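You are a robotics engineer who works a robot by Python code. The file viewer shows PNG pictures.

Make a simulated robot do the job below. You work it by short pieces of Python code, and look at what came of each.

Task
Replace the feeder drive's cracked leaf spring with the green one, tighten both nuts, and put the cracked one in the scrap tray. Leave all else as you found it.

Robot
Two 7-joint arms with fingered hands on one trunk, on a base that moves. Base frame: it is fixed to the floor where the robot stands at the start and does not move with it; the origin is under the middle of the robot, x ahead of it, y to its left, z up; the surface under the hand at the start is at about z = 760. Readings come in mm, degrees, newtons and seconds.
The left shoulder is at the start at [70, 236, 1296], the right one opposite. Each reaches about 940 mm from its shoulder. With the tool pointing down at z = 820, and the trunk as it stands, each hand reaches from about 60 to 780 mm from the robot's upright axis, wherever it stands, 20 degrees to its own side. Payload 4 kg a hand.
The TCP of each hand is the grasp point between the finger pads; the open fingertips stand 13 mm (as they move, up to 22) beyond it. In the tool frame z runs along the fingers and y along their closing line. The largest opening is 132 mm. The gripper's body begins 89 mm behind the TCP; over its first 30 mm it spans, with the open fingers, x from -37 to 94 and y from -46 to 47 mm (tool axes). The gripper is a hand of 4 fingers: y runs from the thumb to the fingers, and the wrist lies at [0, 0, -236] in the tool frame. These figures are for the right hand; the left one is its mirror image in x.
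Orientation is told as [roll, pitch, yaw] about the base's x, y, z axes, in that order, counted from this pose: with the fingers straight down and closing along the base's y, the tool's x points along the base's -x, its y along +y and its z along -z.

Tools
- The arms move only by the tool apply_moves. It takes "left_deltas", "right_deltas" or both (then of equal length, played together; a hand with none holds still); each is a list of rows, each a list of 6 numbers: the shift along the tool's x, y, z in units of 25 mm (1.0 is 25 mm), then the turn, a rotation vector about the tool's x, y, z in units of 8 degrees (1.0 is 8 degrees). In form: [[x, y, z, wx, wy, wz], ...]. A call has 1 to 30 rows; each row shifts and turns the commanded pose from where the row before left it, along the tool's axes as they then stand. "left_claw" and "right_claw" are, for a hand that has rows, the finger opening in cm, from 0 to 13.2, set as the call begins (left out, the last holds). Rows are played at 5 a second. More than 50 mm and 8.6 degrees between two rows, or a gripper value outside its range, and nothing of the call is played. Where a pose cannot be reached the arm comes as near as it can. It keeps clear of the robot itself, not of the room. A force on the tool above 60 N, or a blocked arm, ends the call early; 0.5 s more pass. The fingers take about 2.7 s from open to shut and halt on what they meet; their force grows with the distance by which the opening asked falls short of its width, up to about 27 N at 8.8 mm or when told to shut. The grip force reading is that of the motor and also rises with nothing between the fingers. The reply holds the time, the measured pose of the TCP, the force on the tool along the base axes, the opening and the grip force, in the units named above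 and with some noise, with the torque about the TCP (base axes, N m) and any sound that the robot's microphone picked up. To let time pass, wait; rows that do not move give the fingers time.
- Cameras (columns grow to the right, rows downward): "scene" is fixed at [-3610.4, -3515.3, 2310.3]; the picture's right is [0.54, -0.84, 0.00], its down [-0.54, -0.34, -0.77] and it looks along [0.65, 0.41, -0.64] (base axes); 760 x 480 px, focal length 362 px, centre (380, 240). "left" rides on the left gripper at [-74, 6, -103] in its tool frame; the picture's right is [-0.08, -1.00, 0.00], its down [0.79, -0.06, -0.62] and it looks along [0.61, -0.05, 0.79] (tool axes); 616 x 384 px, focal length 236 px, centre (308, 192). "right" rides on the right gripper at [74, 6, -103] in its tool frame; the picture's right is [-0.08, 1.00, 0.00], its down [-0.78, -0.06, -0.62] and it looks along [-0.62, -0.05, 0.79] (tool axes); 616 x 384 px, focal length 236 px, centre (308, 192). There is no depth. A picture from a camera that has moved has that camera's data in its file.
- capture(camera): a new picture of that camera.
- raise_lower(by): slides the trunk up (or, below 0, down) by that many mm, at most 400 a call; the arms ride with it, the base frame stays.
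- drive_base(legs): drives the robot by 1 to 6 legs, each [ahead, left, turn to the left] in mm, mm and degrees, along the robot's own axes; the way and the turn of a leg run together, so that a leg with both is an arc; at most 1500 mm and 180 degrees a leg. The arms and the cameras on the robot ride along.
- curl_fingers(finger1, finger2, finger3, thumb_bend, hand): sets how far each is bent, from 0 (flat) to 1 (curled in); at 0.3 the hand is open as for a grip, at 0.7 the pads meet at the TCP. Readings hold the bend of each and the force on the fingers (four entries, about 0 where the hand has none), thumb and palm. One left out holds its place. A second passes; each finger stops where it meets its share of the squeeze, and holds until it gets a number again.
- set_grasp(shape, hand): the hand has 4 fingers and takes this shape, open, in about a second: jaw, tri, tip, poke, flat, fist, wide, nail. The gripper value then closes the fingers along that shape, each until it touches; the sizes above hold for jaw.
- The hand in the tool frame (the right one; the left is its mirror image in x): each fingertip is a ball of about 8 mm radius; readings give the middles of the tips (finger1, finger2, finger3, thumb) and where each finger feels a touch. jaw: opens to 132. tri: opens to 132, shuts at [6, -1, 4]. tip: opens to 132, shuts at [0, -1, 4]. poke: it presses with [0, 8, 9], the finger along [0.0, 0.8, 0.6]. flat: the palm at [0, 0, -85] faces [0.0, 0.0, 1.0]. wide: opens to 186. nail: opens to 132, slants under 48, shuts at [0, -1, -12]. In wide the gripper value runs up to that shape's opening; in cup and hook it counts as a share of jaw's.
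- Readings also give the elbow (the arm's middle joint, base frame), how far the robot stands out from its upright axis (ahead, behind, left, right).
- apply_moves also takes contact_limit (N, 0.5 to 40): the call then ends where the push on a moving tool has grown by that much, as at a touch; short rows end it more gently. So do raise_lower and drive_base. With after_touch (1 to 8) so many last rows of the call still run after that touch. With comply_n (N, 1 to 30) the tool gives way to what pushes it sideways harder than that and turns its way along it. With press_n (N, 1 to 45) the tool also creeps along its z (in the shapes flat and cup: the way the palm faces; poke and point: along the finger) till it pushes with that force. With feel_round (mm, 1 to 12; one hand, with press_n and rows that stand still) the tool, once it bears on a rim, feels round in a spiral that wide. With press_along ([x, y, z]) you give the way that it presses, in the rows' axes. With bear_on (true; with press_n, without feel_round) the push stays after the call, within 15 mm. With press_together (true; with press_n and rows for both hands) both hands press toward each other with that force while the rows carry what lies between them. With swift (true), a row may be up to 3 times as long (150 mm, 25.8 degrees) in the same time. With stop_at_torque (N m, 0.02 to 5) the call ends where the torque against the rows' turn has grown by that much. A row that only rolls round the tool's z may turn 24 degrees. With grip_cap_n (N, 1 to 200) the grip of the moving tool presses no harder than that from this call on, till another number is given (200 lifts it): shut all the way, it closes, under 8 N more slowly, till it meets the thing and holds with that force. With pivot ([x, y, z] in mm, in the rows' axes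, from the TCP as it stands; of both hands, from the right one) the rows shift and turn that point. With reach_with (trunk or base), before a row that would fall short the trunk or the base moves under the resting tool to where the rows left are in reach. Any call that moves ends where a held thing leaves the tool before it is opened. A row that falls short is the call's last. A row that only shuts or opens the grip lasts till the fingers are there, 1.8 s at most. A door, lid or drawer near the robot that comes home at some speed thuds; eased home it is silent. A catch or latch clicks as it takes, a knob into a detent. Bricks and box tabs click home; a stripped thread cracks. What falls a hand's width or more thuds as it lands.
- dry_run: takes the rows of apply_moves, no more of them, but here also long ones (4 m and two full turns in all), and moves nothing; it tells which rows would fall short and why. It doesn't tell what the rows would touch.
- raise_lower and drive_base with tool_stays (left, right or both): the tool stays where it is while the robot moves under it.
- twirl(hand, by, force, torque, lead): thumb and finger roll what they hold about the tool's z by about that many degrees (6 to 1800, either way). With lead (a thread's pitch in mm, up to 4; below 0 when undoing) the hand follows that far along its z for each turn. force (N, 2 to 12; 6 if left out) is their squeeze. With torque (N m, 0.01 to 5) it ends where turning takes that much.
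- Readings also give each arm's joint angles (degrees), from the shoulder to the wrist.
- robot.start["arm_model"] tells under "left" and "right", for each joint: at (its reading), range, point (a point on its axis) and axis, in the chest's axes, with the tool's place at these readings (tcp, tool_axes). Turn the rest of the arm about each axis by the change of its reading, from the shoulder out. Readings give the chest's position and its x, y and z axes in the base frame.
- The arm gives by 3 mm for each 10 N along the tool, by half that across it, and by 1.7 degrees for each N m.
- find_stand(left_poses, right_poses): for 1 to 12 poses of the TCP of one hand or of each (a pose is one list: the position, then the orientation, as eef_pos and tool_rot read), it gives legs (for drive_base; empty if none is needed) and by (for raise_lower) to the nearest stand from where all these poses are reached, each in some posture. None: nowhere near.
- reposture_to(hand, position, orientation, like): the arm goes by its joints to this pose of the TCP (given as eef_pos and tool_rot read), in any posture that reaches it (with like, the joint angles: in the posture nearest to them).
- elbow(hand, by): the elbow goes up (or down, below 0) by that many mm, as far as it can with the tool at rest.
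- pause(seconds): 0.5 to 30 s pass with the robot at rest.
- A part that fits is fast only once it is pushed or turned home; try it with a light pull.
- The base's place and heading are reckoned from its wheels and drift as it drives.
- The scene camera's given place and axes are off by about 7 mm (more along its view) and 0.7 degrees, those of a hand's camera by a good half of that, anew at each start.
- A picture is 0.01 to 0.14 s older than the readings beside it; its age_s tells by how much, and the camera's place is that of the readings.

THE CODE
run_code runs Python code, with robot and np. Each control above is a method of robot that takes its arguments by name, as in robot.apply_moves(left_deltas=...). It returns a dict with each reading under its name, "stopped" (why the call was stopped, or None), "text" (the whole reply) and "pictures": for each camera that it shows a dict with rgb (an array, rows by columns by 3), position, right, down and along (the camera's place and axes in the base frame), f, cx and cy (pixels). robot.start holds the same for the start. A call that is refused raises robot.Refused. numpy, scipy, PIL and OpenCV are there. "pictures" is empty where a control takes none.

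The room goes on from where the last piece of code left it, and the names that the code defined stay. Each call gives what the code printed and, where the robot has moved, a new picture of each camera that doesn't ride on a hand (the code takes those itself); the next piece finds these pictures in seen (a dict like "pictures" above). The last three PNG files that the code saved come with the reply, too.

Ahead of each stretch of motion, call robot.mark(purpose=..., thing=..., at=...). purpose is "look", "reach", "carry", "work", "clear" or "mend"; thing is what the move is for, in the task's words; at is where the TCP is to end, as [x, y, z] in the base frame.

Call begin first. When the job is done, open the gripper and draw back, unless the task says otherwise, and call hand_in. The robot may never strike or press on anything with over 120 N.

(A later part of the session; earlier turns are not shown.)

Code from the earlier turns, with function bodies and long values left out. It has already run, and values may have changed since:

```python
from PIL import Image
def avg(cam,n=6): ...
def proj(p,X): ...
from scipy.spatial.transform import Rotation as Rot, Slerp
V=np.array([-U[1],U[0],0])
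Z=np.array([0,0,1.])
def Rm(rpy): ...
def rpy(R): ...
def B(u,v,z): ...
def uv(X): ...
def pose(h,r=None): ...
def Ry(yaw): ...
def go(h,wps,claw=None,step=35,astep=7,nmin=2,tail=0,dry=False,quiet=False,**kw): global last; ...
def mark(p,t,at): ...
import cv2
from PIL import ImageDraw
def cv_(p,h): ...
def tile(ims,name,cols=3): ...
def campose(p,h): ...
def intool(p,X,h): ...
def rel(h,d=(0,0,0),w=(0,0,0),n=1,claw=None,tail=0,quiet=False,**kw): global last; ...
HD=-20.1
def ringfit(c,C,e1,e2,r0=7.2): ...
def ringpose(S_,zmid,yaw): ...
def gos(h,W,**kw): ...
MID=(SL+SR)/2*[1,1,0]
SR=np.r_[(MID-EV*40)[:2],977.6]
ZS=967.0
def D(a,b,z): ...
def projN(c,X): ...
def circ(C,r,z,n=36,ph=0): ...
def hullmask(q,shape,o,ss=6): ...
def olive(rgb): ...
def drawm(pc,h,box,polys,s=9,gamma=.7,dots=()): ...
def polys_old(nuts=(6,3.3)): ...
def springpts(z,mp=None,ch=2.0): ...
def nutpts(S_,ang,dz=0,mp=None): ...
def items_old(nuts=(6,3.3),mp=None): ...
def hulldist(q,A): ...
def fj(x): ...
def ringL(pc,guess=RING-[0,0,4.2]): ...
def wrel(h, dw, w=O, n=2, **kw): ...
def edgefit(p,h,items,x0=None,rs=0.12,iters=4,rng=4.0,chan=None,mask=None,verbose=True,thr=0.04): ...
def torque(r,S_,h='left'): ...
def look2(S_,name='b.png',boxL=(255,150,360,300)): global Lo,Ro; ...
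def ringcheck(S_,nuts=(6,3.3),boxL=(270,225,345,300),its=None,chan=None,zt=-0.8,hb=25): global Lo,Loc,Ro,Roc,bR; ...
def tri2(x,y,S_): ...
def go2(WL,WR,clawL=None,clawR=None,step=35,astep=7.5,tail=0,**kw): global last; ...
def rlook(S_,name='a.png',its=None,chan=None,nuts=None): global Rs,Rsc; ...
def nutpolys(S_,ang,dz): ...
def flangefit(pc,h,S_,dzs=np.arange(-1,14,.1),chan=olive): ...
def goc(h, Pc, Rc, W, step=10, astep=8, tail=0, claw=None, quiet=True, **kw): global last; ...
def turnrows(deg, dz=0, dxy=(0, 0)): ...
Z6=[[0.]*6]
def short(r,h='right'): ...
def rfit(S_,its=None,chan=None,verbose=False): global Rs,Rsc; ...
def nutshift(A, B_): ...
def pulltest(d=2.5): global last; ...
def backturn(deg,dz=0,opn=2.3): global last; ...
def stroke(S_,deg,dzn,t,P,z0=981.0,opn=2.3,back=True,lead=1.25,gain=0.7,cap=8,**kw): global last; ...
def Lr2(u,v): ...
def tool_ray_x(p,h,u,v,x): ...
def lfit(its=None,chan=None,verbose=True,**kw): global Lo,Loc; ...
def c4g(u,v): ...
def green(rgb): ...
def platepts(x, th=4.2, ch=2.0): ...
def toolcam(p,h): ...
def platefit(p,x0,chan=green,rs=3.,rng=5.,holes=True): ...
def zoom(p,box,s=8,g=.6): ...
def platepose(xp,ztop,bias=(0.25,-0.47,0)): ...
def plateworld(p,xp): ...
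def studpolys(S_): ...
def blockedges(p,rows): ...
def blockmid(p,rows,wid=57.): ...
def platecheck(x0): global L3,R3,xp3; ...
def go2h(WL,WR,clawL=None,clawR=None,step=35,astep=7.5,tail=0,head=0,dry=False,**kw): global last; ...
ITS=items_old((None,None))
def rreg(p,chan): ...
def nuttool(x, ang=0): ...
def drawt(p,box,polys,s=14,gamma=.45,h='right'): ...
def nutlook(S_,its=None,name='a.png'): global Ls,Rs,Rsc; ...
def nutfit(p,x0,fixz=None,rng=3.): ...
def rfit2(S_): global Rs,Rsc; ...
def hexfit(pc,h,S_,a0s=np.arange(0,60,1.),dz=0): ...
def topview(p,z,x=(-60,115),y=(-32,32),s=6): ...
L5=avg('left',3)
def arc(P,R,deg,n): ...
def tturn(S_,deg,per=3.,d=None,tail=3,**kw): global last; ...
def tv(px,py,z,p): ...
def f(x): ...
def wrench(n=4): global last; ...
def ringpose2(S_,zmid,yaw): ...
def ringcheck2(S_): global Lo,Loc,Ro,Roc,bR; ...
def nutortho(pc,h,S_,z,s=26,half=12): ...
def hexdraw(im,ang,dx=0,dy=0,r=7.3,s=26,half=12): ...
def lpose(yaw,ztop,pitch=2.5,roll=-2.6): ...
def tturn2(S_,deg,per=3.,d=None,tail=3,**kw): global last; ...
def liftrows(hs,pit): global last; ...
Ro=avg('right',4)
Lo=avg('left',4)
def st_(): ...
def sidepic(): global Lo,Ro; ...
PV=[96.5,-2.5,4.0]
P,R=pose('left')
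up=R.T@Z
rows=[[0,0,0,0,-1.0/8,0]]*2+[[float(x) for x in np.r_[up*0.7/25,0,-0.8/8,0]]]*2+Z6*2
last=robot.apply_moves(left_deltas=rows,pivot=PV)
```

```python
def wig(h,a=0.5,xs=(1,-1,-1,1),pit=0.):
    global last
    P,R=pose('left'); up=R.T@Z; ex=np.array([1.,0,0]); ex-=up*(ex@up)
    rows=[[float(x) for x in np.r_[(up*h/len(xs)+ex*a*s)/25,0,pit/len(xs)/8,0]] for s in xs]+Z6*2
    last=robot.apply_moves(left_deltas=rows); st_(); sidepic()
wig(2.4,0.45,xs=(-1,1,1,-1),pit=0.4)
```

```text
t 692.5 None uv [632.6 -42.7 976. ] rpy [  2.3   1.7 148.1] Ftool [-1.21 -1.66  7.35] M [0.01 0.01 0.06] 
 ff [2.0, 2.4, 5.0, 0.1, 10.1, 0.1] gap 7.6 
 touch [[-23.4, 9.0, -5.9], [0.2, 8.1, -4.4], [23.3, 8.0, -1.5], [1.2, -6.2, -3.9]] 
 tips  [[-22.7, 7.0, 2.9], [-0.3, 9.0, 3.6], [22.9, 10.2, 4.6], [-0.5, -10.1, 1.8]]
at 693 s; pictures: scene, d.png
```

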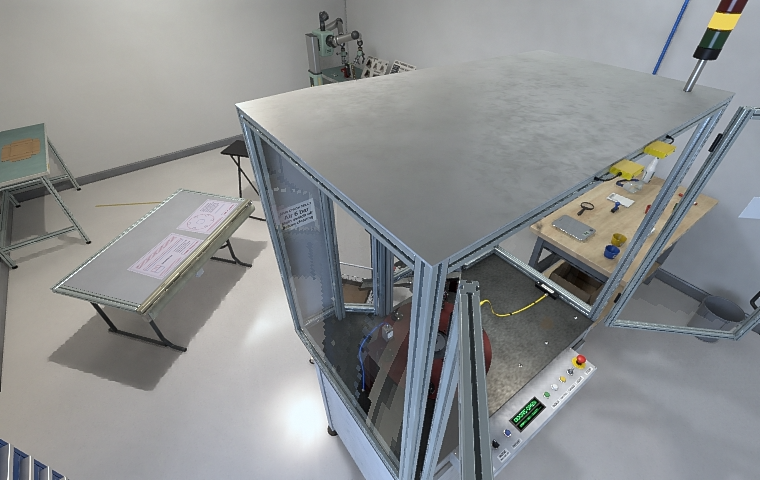

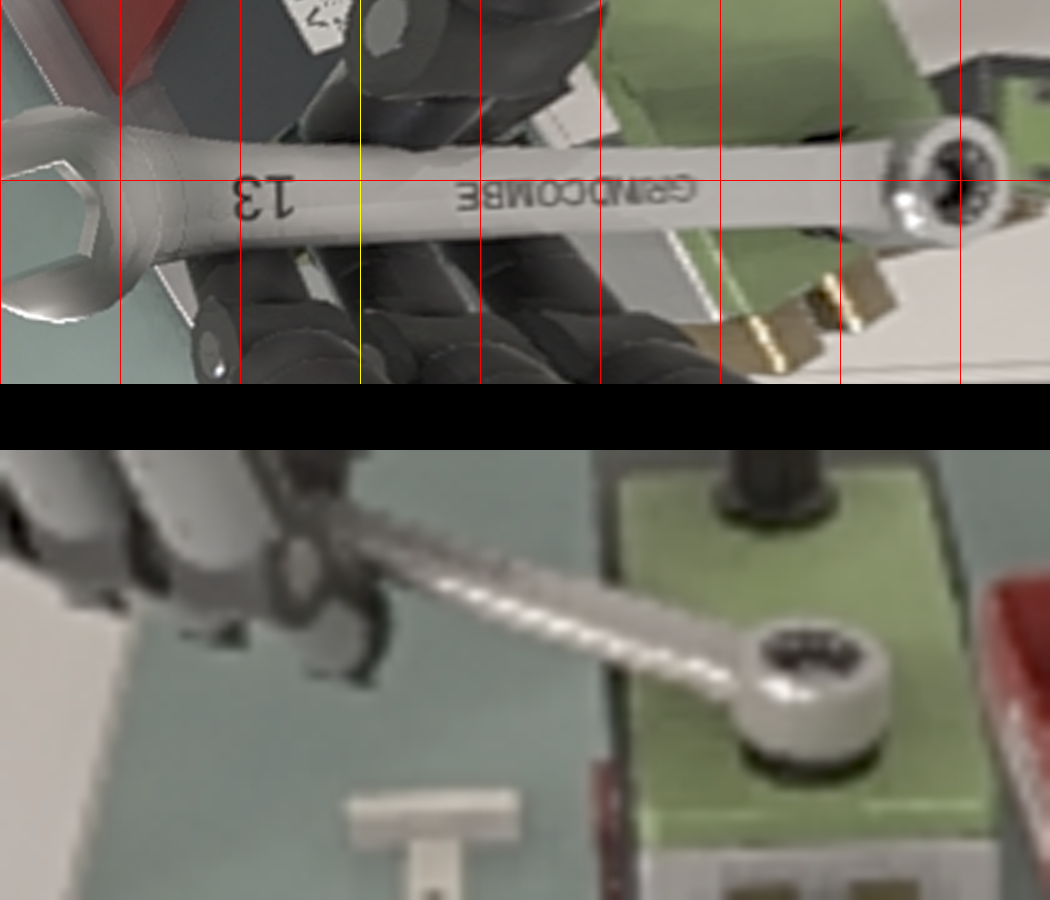

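```python
P,R=pose('left')
def Rb_(r,p,y): return Rm([r,p,y+HD])
PGL=B(630.6,-44.6,970.6); RGL=Rb_(3.4,4.4,148.2)
print(rpy(RGL)-[0,0,HD])
mark('mend','spanner (let its handle down, to grip it anew)',PGL)
go('left',[(PGL,RGL)],nmin=3,quiet=True); st_()
last=robot.apply_moves(left_deltas=Z6*3,left_claw=2.3,grip_cap_n=6); st_()
sidepic()
print(last['right_joint angles'],uv(np.array(last['right_elbow'])))
```

```text
[  3.4   4.4 148.2]
t 693.6 None uv [630.7 -44.4 972.2] rpy [  3.3   4.5 148.3] Ftool [-0.41 -3.86  4.07] M [-0.02 -0.03  0.1 ] 
 ff [0.3, 0.0, 3.5, 0.1, 8.3, 0.0] gap 5.5 
 touch [None, None, [23.8, 7.3, -3.5], [0.7, -5.6, -6.0]] 
 tips  [[-22.1, 3.9, 1.6], [0.2, 6.9, 3.2], [23.3, 6.0, 3.9], [-0.3, -8.0, 1.7]]
t 695.7 None uv [630.9 -44.3 972.6] rpy [  3.2   4.6 148.4] Ftool [-0.15 -0.92  1.64] M [0.01 0.01 0.  ] 
 ff [0.0, 0.0, 0.1, 0.0, 0.0, 0.0] gap 24.5 
 touch None 
 tips  [[-22.7, 20.1, 5.4], [-0.4, 18.6, 5.0], [22.3, 18.4, 5.4], [0.5, -22.0, 2.8]]
[132.2, 62.6, -131.9, 130.6, -75.4, 11.2, -31.7] [ 495.57 -540.62 1404.9 ]
at 696 s; pictures: scene, d.png
```

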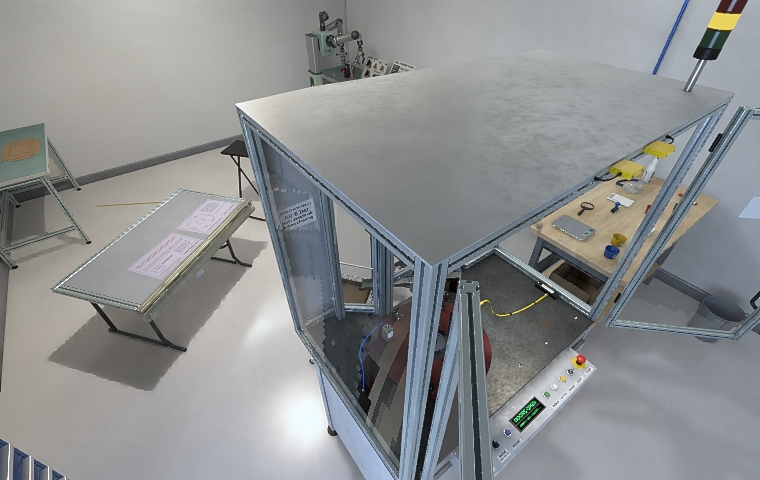

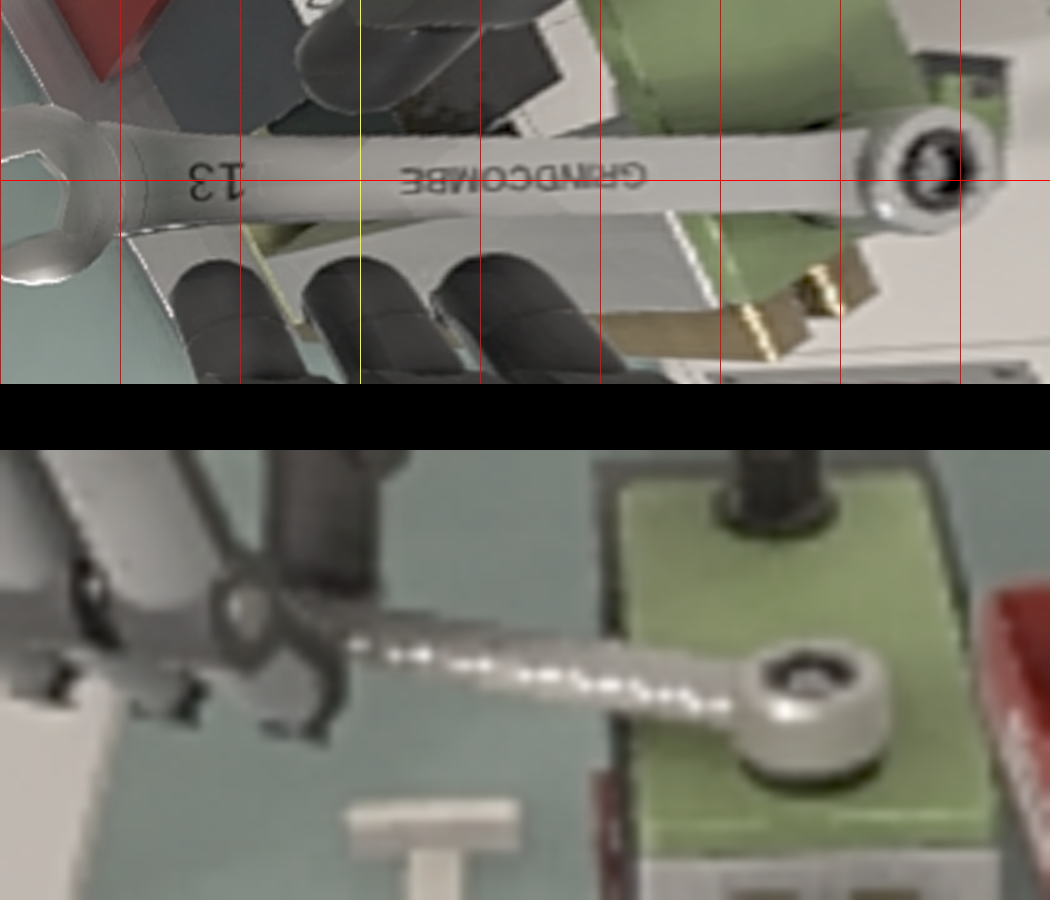

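```python
def Rring(yaw,tilt): return Ry(yaw)@Rot.from_rotvec([0,np.radians(-tilt),0]).as_matrix()
for tilt in (10,15,20,25):
    R_=Rring(148,tilt); Pr=np.array([SR[0],SR[1],977.0])-R_@[0,-1,4.6]
    print(tilt,uv(Pr),'wrist',uv(Pr-236*R_[:,2]))
    go('right',[(Pr+[0,0,45]-30*V,R_),(Pr+[0,0,22],R_),(Pr,R_)],dry=True)
print(len(ITS)); print(ZS,MID,D)
```

```text
10 [712.78 -94.23 981.53] wrist [ 747.53 -115.95 1213.94]
14 every row is in reach
right fingertips at the last pose, as now bent (base frame): [[571.0, -416.0, 990.0], [614.0, -349.0, 977.0], [544.0, -379.0, 998.0], [660.0, -314.0, 979.0]]
15 [713.11 -94.44 981.44] wrist [ 764.91 -126.81 1209.4 ]
14 every row is in reach
right fingertips at the last pose, as now bent (base frame): [[571.0, -416.0, 987.0], [614.0, -349.0, 977.0], [545.0, -381.0, 999.0], [660.0, -314.0, 978.0]]
20 [713.44 -94.65 981.32] wrist [ 781.89 -137.42 1203.09]
14 every row is in reach
right fingertips at the last pose, as now bent (base frame): [[572.0, -417.0, 985.0], [614.0, -349.0, 977.0], [546.0, -382.0, 1001.0], [660.0, -314.0, 978.0]]
25 [713.75 -94.84 981.17] wrist [ 798.33 -147.69 1195.06]
14 every row is in reach
right fingertips at the last pose, as now bent (base frame): [[572.0, -417.0, 983.0], [614.0, -349.0, 977.0], [547.0, -384.0, 1002.0], [660.0, -314.0, 978.0]]
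1
967.0 [ 651.45 -294.8     0.  ] <function D at 0x7fc278dca840>
at 696 s; pictures: scene
```

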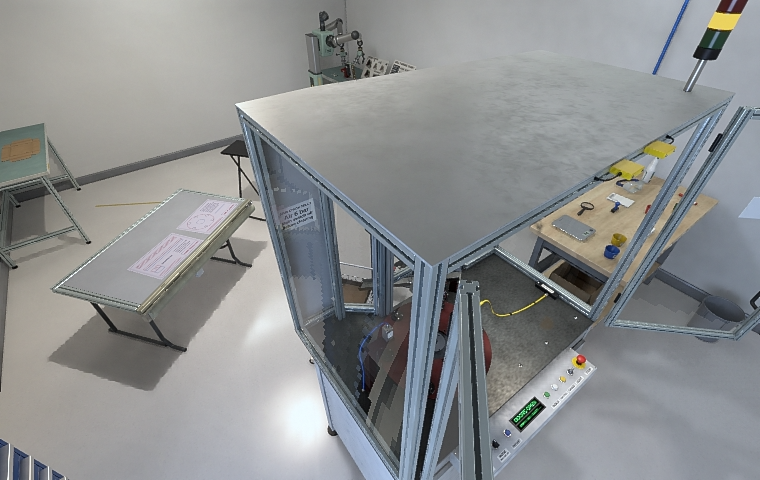

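```python
RRG=Rring(148,18); PRG=np.array([SR[0],SR[1],976.4])-RRG@[0,-1,4.6]
mark('mend','spanner (right hand reaches for its ring)',PRG)
r=gos('right',[(PRG+[0,0,42]-60*V,Rring(138,15)),(PRG+[0,0,18],RRG)],claw=3.4,tail=1,quiet=True)
short(last)
Ro=avg('right',4); Lo=avg('left',4)
Image.fromarray(Ro['rgb'].astype(np.uint8)).resize((1232,768),Image.BICUBIC).rotate(180).save('e.png')
Image.fromarray(Lo['rgb'].astype(np.uint8)).resize((1232,768),Image.BICUBIC).rotate(180).save('a.png')
```

```text
t 698.7 None uv [713.2 -95.3 998.8] yaw 148.1 F [0.3, 0.2, -0.4] Mz 0.01 gap 33.2 ff 0.0 0.0 j7 -63.3 None
at 699 s; pictures: scene, e.png, a.png
```

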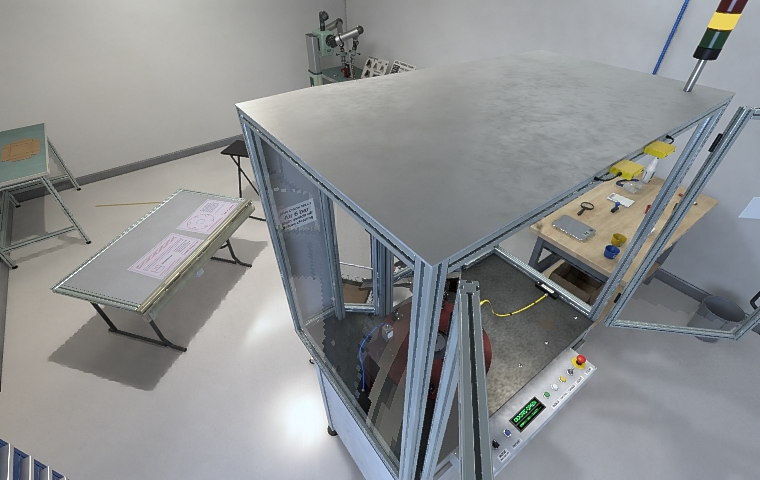

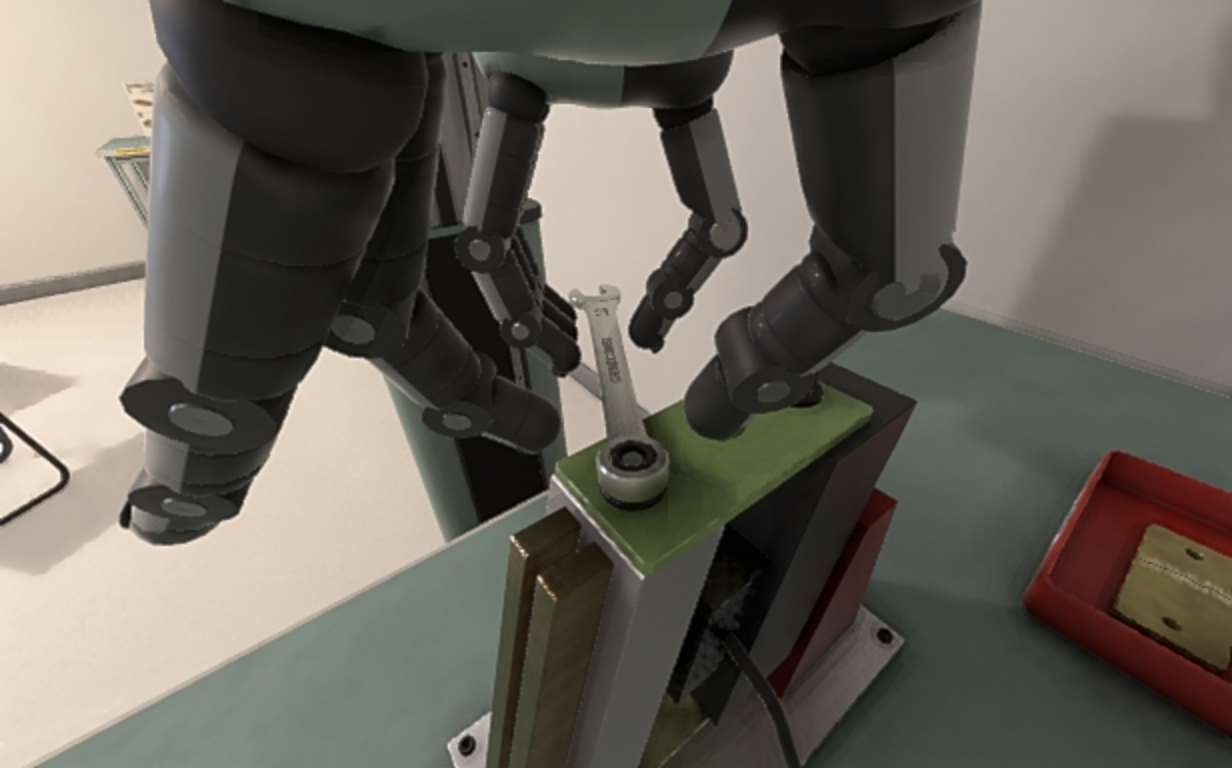

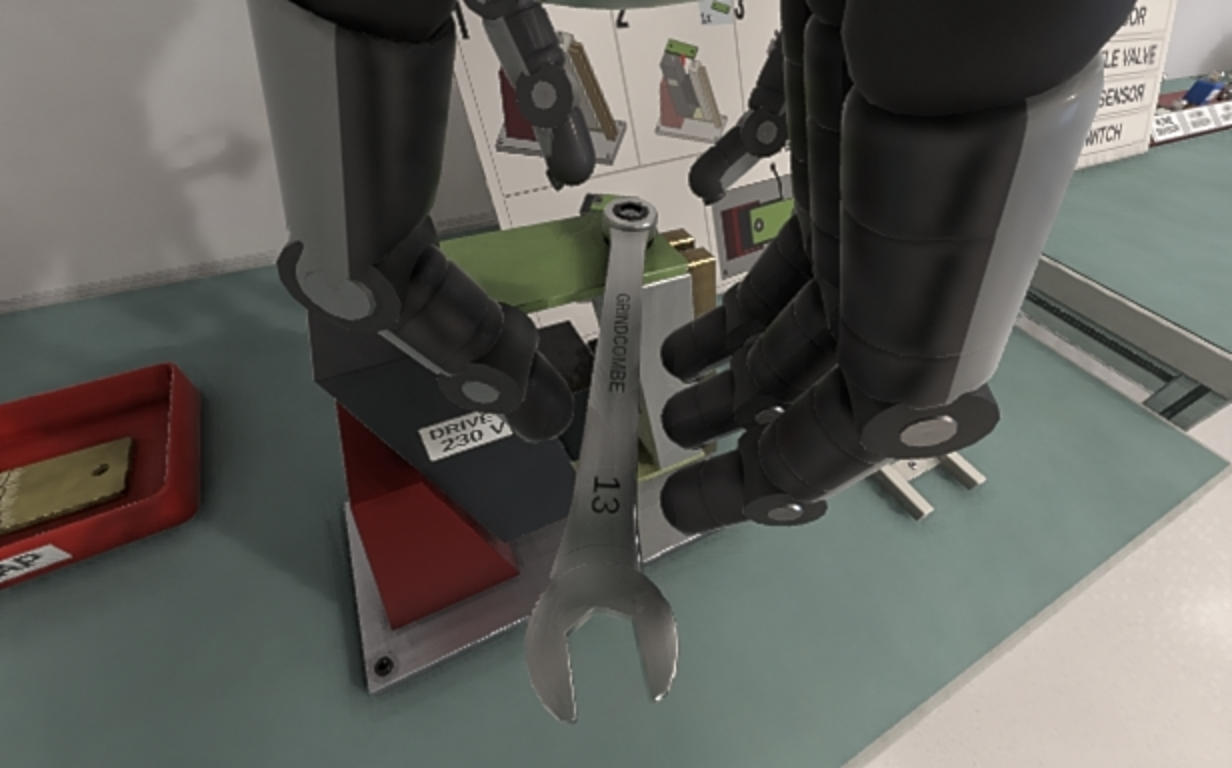

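```python
its=items_old((None,None))
Roc,S=edgefit(Ro,'right',its,chan=green,rs=.1)
Pc,Rc=campose(Roc,'right'); print(uv(Pc),rpy(Rc)-[0,0,HD],'ring mid in tool',intool(Roc,np.array([SR[0],SR[1],976.4]),'right'), last['right_fingertips'])
a=proj(cv_(Roc,'R'),SR).astype(int)
im=drawm(Roc,'right',(a[0]-50,a[1]-45,a[0]+50,a[1]+30),[circ(SR,10.8,980),circ(SR,10.25,967),springpts(ZS)],10)
tile([topview(Lo,3.),topview(L5,3.)],'d.png',1); im.save('e.png')
st_()
```

```text
shift [-1.8  -0.9   0.2   0.01  0.02  0.06] n 189 medres 0.21
[712.   -97.98 998.84] [ -0.   -18.13 147.97] ring mid in tool [ 4.97 -4.59 21.99] [[23.0, 97.5, -7.8], [0.2, 24.7, 4.7], [-22.7, 102.4, -11.6], [-0.6, -26.5, 3.8]]
t 698.7 None uv [630.7 -44.  972.7] rpy [  3.2   4.6 148.4] Ftool [ 0.43 -0.3   0.52] M [ 0.   -0.04 -0.01] 
 ff [0.0, 0.0, 0.0, 0.0, 0.1, 0.1] gap 23.9 
 touch None 
 tips  [[-22.7, 20.1, 5.4], [-0.4, 18.6, 5.0], [22.3, 18.4, 5.4], [0.5, -20.9, 2.4]]
at 699 s; pictures: d.png, e.png
```

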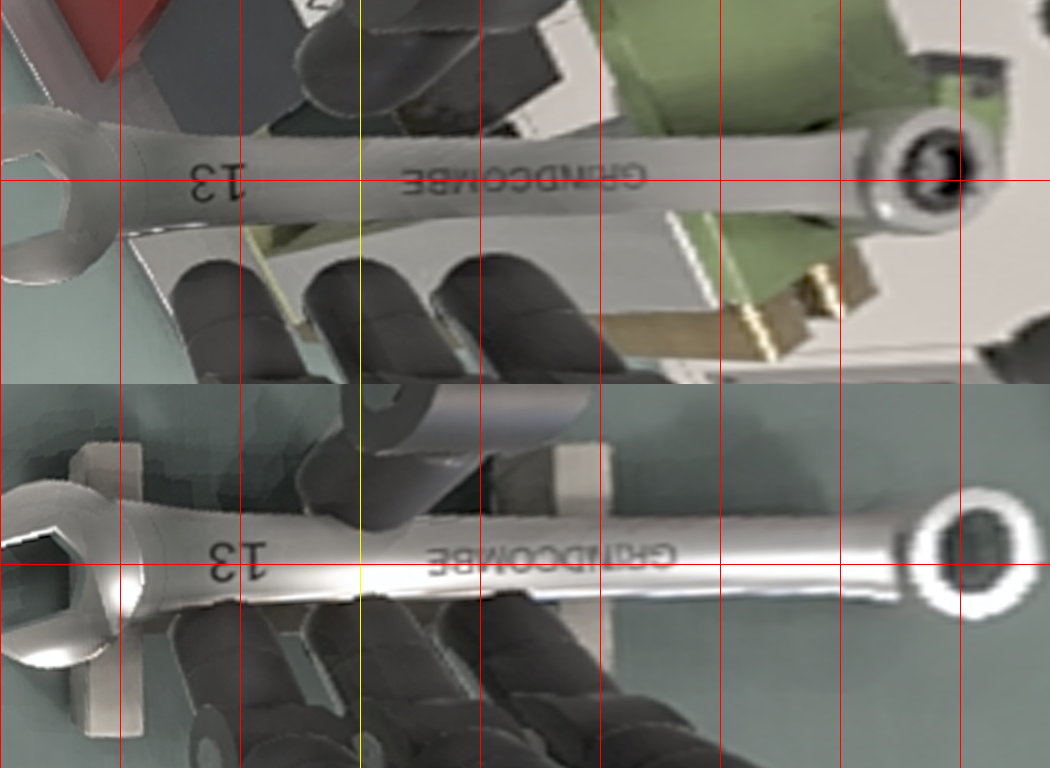

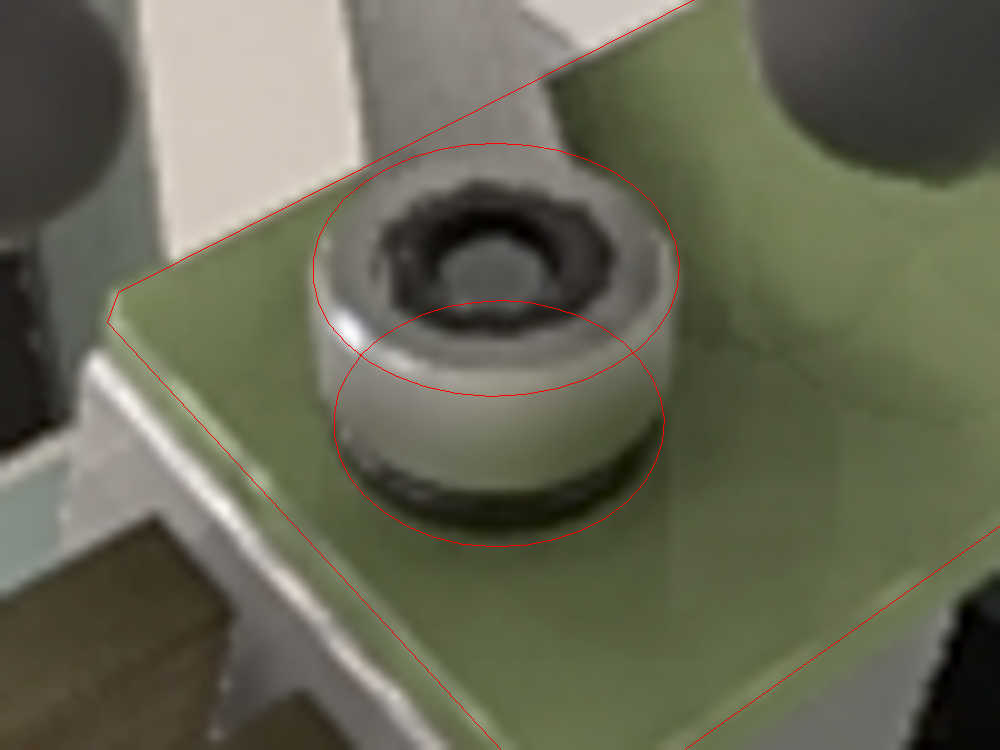

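```python
Loc,S=edgefit(Lo,'left',items_old((None,None)),chan=green,rs=.1)
Pl,Rl=campose(Loc,'left'); print(uv(Pl),rpy(Rl)-[0,0,HD],'ring top in tool',intool(Loc,np.array([SR[0],SR[1],980.3]),'left'))
cl_=cv_(Loc,'L'); cr_=cv_(Roc,'R')
# ortho views in the left tool frame on candidate planes, from both cameras
def ortho2(c,p,z0,s_=0,x=(-80,70),y=(-22,18),s=8):
    xs=np.arange(x[0],x[1],1/s); ys=np.arange(y[0],y[1],1/s); X,Y=np.meshgrid(xs,ys)
    W=np.c_[X.ravel(),Y.ravel(),z0+s_*X.ravel()]@Rl.T+Pl
    q=projN(c,W).astype(np.float32)-.5
    im=cv2.remap(p['rgb'],q[:,0].reshape(X.shape),q[:,1].reshape(X.shape),cv2.INTER_CUBIC); im=Image.fromarray((255*(im/255.)**.8).astype(np.uint8)); d=ImageDraw.Draw(im)
    for xx in range(-80,70,10): d.line([((xx-x[0])*s,0),((xx-x[0])*s,30)],fill=(255,0,0) if xx else (255,255,0)); d.line([((xx-x[0])*s,im.height-30),((xx-x[0])*s,im.height)],fill=(255,0,0) if xx else (255,255,0))
    return im
tile([ortho2(cl_,Lo,5.5),ortho2(cr_,Ro,5.5)],'d.png',1)
```

```text
shift [-1.01 -0.3   0.54 -0.03  0.    0.01] n 114 medres 0.26
[629.42 -45.14 974.49] [  3.37   4.64 148.26] ring top in tool [96.09 -3.22  1.79]
at 699 s; pictures: d.png
```

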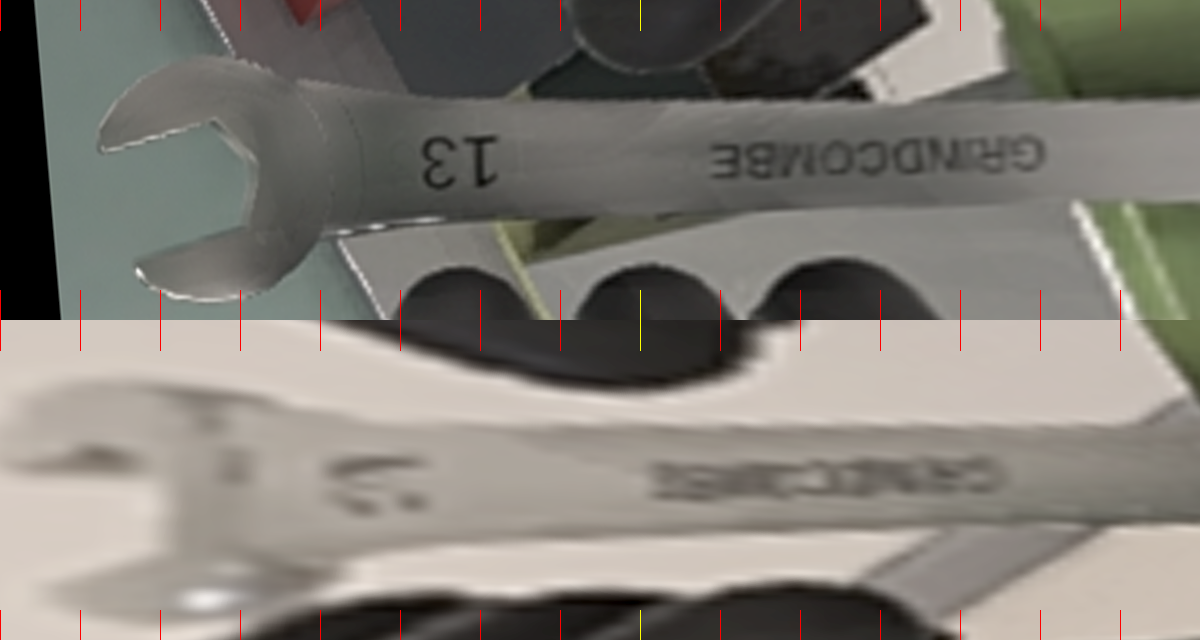

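```python
dR=np.array([5.0,-3.6,17.3]); fr=[(.2,.45),(.3,.4),(.3,.15),(.2,0)]
rr=[[dR[0]*a/25,dR[1]*b/25,dR[2]*a/25,0,0,0] for a,b in fr]+Z6
ll=[[0,0,1.5/4/25,0,-1.1/4/8,0]]*4+Z6
last=robot.apply_moves(left_deltas=ll,right_deltas=[[float(x) for x in r] for r in rr],contact_limit=4)
short(last); st_()
Ro=avg('right',4); Lo=avg('left',4)
Roc,S=edgefit(Ro,'right',its,chan=green,rs=.1); print('ring mid in right tool',intool(Roc,np.array([SR[0],SR[1],976.4]),'right'),last['right_fingertips'])
Loc,S=edgefit(Lo,'left',its,chan=green,rs=.1); print('ring top in left tool',intool(Loc,np.array([SR[0],SR[1],980.3]),'left'))
a=proj(cv_(Roc,'R'),SR).astype(int)
tile([topview(Lo,3.),topview(L5,3.)],'d.png',1)
tile([drawm(Roc,'right',(a[0]-70,a[1]-45,a[0]+70,a[1]+100),[],6),drawm(Lo,'left',(250,220,360,330),[],8)],'e.png',2)
```

```text
t 700.0 None uv [712.1 -91.2 980.9] yaw 147.9 F [-0.7, -0.8, 0.4] Mz 0.0 gap 33.2 ff 0.0 0.0 j7 -63.4 None
t 700.0 None uv [630.8 -45.1 973. ] rpy [  3.7   3.4 148.5] Ftool [ 0.25  0.2  -0.17] M [-0.   -0.01 -0.01] 
 ff [0.0, 0.1, 0.1, 0.0, 0.1, 0.0] gap 23.9 
 touch None 
 tips  [[-22.7, 20.1, 5.4], [-0.4, 18.6, 5.0], [22.3, 18.4, 5.4], [0.5, -20.9, 2.4]]
shift [-1.39 -2.06  0.75  0.    0.03  0.04] n 189 medres 0.24
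ring mid in right tool [ 2.07 -0.87  5.9 ] [[22.7, 99.7, -10.0], [0.2, 24.7, 4.7], [-22.7, 102.4, -11.6], [-0.6, -26.5, 3.8]]
shift [-1.25 -1.01  0.89 -0.04  0.01 -0.  ] n 96 medres 0.24
ring top in left tool [95.31 -4.12 -0.5 ]
at 700 s; pictures: scene, d.png, e.png
```

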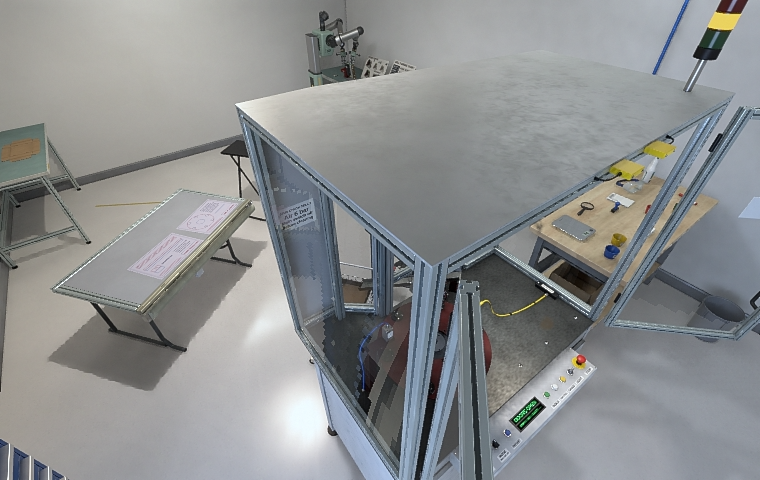

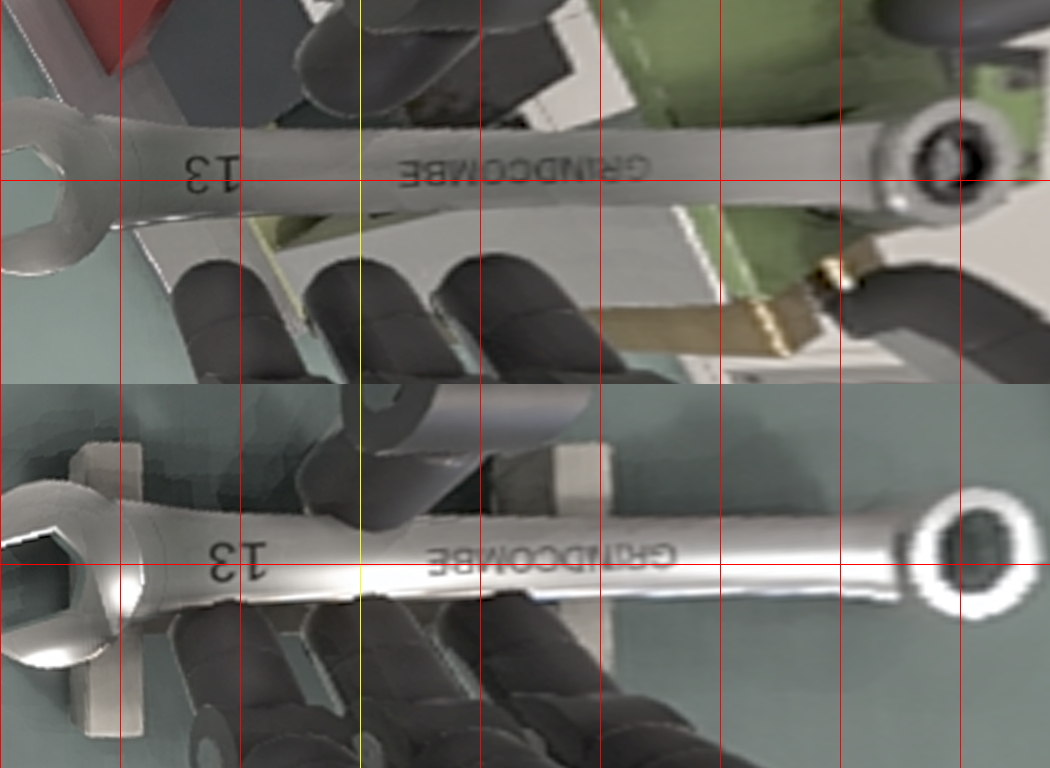

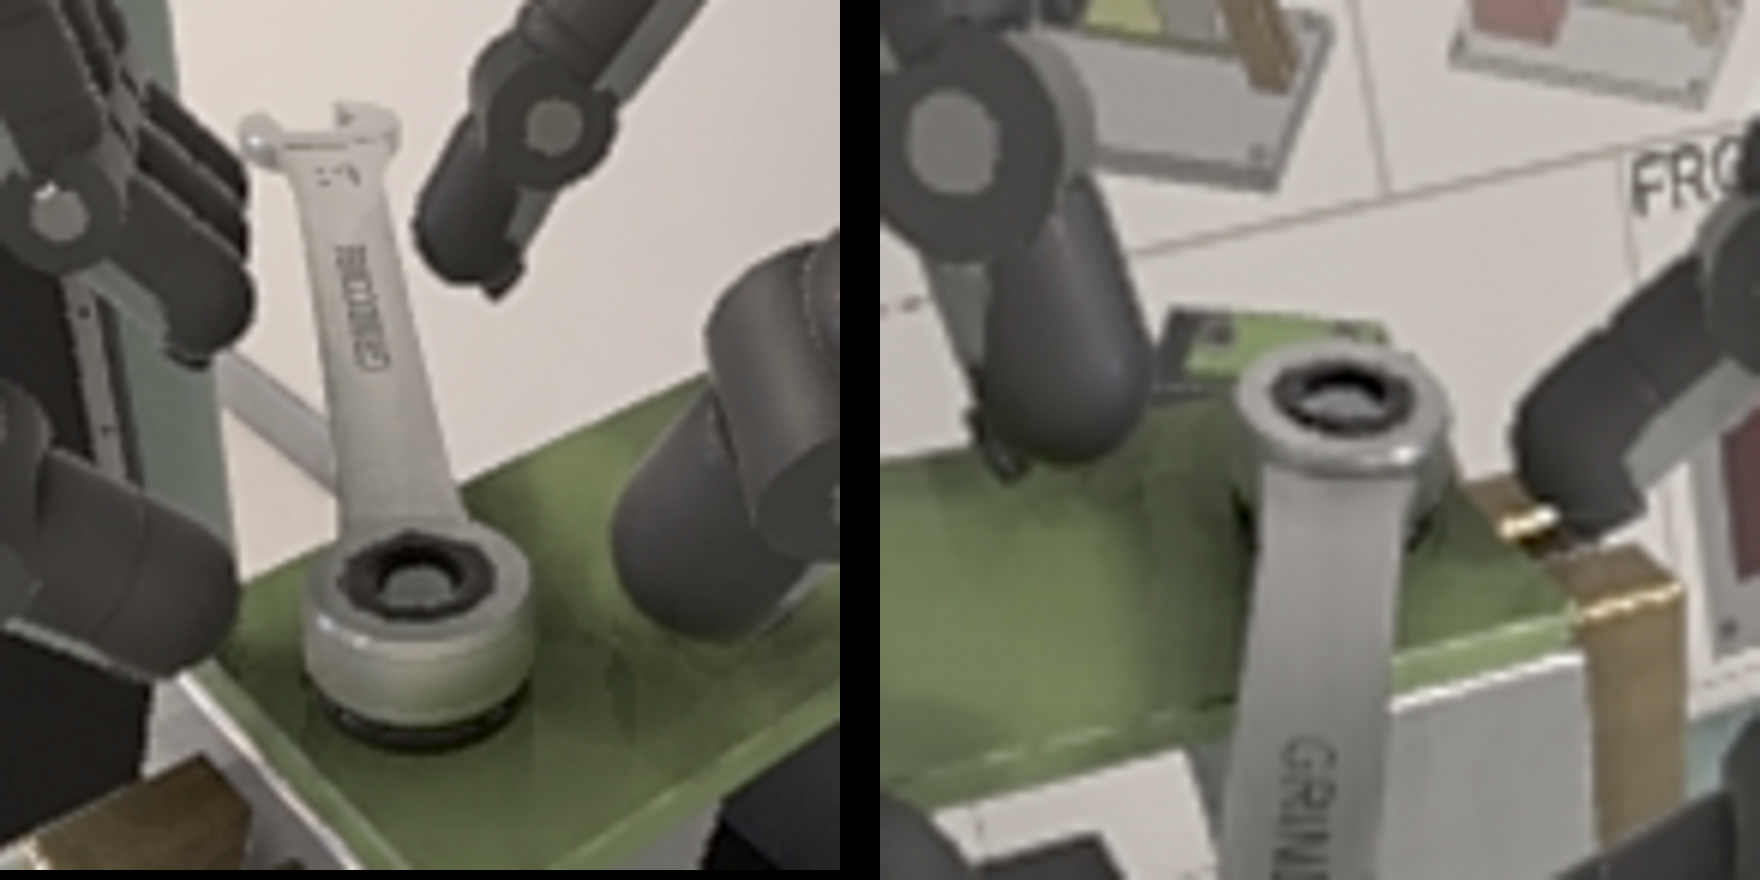

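```python
rr=[[1.0/25,0,0.7/25,0,0,0]]*2+Z6
ll=[[0,0,0.6/25,0,0,0]]*2+Z6
last=robot.apply_moves(left_deltas=ll,right_deltas=rr,contact_limit=4)
short(last); st_()
Ro=avg('right',4); Lo=avg('left',4)
Roc,S=edgefit(Ro,'right',its,chan=green,rs=.1); rt_=intool(Roc,np.array([SR[0],SR[1],976.4]),'right'); print('ring mid in right tool',rt_,last['right_fingertips'])
Loc,S=edgefit(Lo,'left',its,chan=green,rs=.1); print('ring top in left tool',intool(Loc,np.array([SR[0],SR[1],980.3]),'left'))
if np.linalg.norm((rt_-[0,-1,4.3])[[0,2]])<1.8:
    last=robot.apply_moves(right_deltas=Z6*5,right_claw=1.0,grip_cap_n=10); short(last); print(last['right_fingertips'])
    Ro=avg('right',4); Lo=avg('left',4)
a=proj(cv_(Roc,'R'),SR).astype(int)
tile([topview(Lo,3.),topview(L5,3.)],'d.png',1)
tile([drawm(Ro,'right',(a[0]-70,a[1]-45,a[0]+70,a[1]+100),[],6),drawm(Lo,'left',(250,220,360,330),[],8)],'e.png',2)
```

```text
t 700.8 None uv [713.5 -90.2 980.1] yaw 148.0 F [-0.3, 1.2, 2.0] Mz 0.03 gap 33.2 ff 0.0 1.9 j7 -63.2 [None, None, None, [6.2, -30.1, 15.4]]
t 700.8 None uv [629.6 -43.8 970.5] rpy [  3.7   3.4 148.5] Ftool [ 0.24  0.46 -0.76] M [0.01 0.02 0.  ] 
 ff [0.1, 0.1, 0.1, 0.0, 0.0, 0.1] gap 23.9 
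 touch None 
 tips  [[-22.7, 20.1, 5.4], [-0.4, 18.6, 5.0], [22.3, 18.4, 5.4], [0.5, -20.9, 2.4]]
shift [ 0.15 -0.52  0.73  0.03  0.    0.04] n 135 medres 0.18
ring mid in right tool [2.06 2.9  5.41] [[23.5, 102.0, -11.9], [0.2, 24.7, 4.7], [-22.7, 102.4, -11.6], [-0.6, -26.5, 3.8]]
shift [ 0.69  0.58  1.1  -0.01 -0.03  0.02] n 96 medres 0.21
ring top in left tool [96.61 -1.26 -3.07]
at 701 s; pictures: scene, d.png, e.png
```

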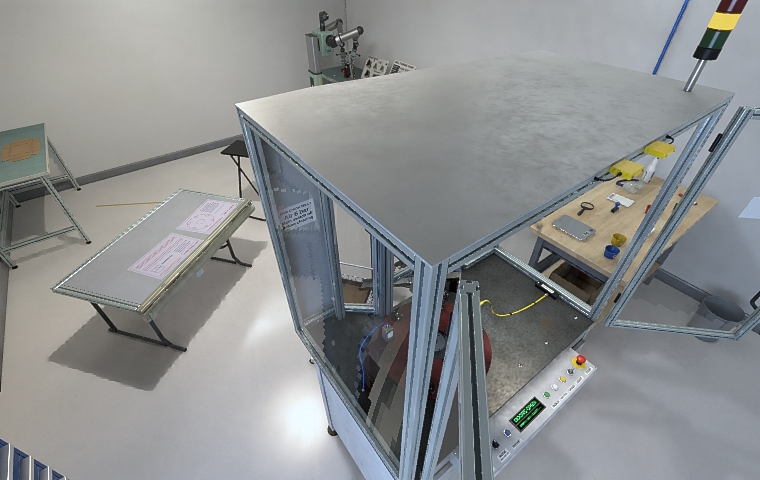

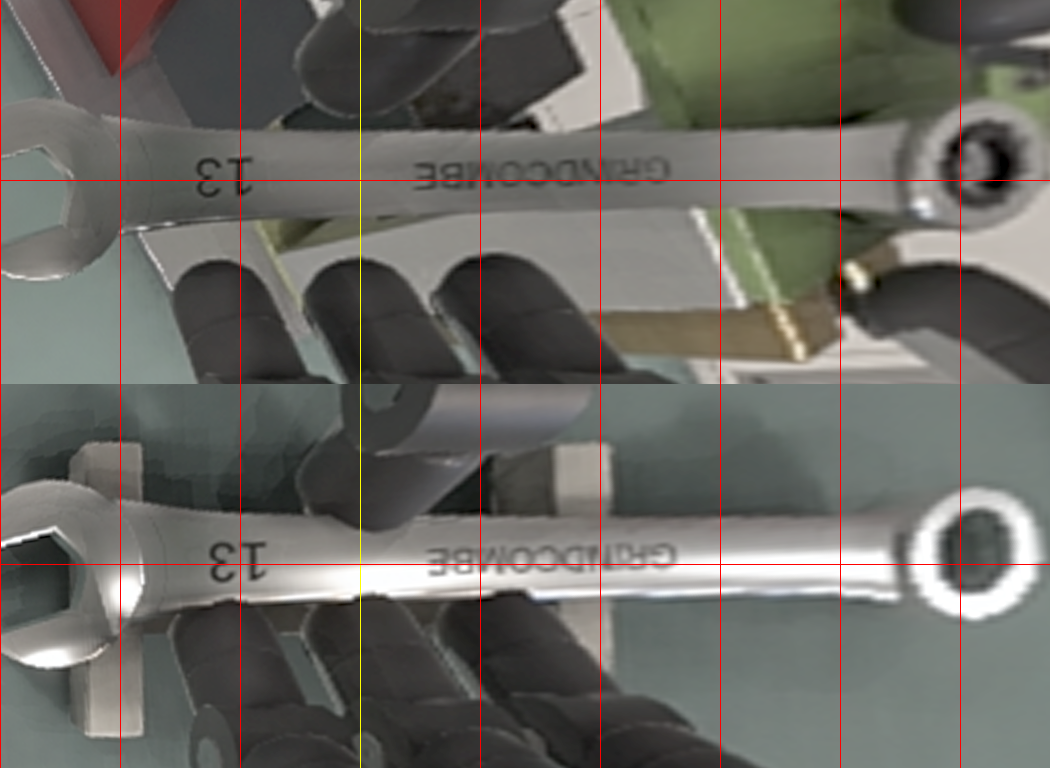

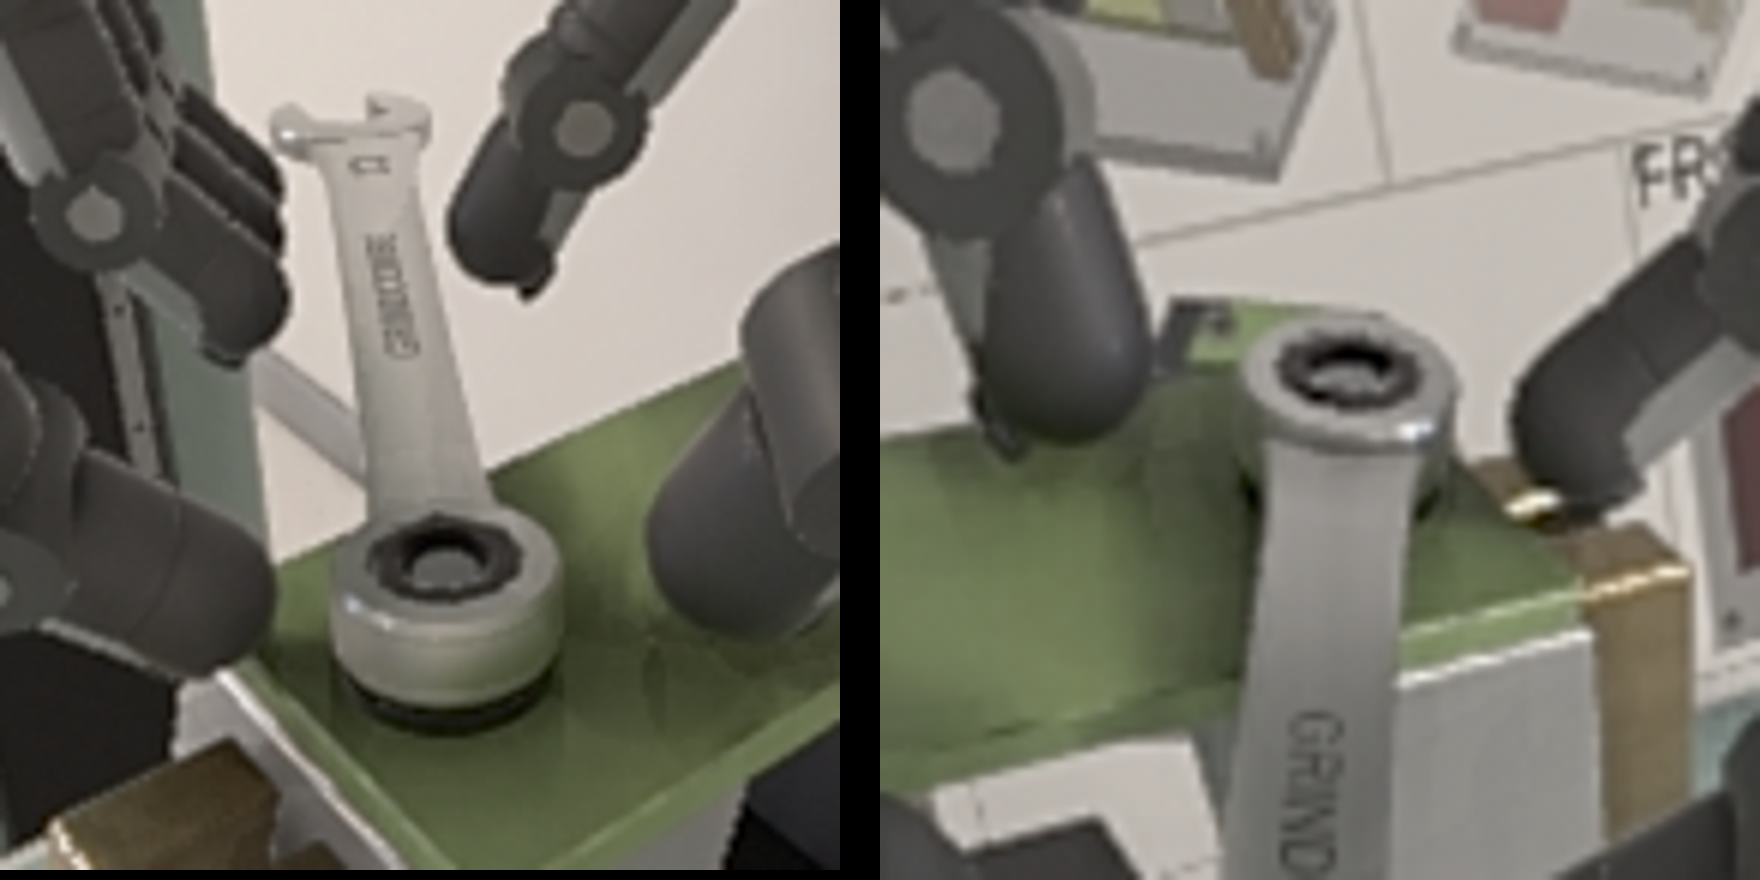

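```python
ll=[[0,0,-1.6/25,0,0,0]]+Z6+[[0,0,0.6/25,0,0,0]]+Z6*2
last=robot.apply_moves(left_deltas=ll,right_deltas=Z6*5,right_claw=0.8,grip_cap_n=12)
short(last); print(last['right_fingertips'],last['right_finger forces']); st_()
Ro=avg('right',4); Lo=avg('left',4)
tile([topview(Lo,3.),topview(L5,3.)],'d.png',1)
tile([drawm(Ro,'right',(a[0]-70,a[1]-45,a[0]+70,a[1]+100),[],6),drawm(Lo,'left',(250,220,360,330),[],8)],'e.png',2)
```

```text
t 702.2 None uv [714.9 -91.8 979.4] yaw 147.9 F [-2.4, -0.8, 0.9] Mz -0.01 gap 18.9 ff 4.3 3.7 j7 -63.2 [None, [0.0, 10.3, 4.4], None, [2.1, -12.2, 6.8]]
[[22.4, 89.8, -1.7], [-0.1, 15.8, 5.3], [-23.4, 88.6, -2.4], [-0.3, -16.9, 2.8]] [0.0, 4.3, 0.1, 0.0, 3.7, 0.1]
t 702.2 None uv [628.7 -44.  972.6] rpy [  3.7   3.4 148.5] Ftool [ 0.16  0.06 -0.12] M [-0.01  0.02 -0.04] 
 ff [0.0, 0.0, 0.1, 0.0, 0.1, 0.1] gap 23.9 
 touch None 
 tips  [[-22.7, 20.1, 5.4], [-0.4, 18.6, 5.0], [22.3, 18.4, 5.4], [0.5, -20.9, 2.4]]
at 702 s; pictures: scene, d.png, e.png
```

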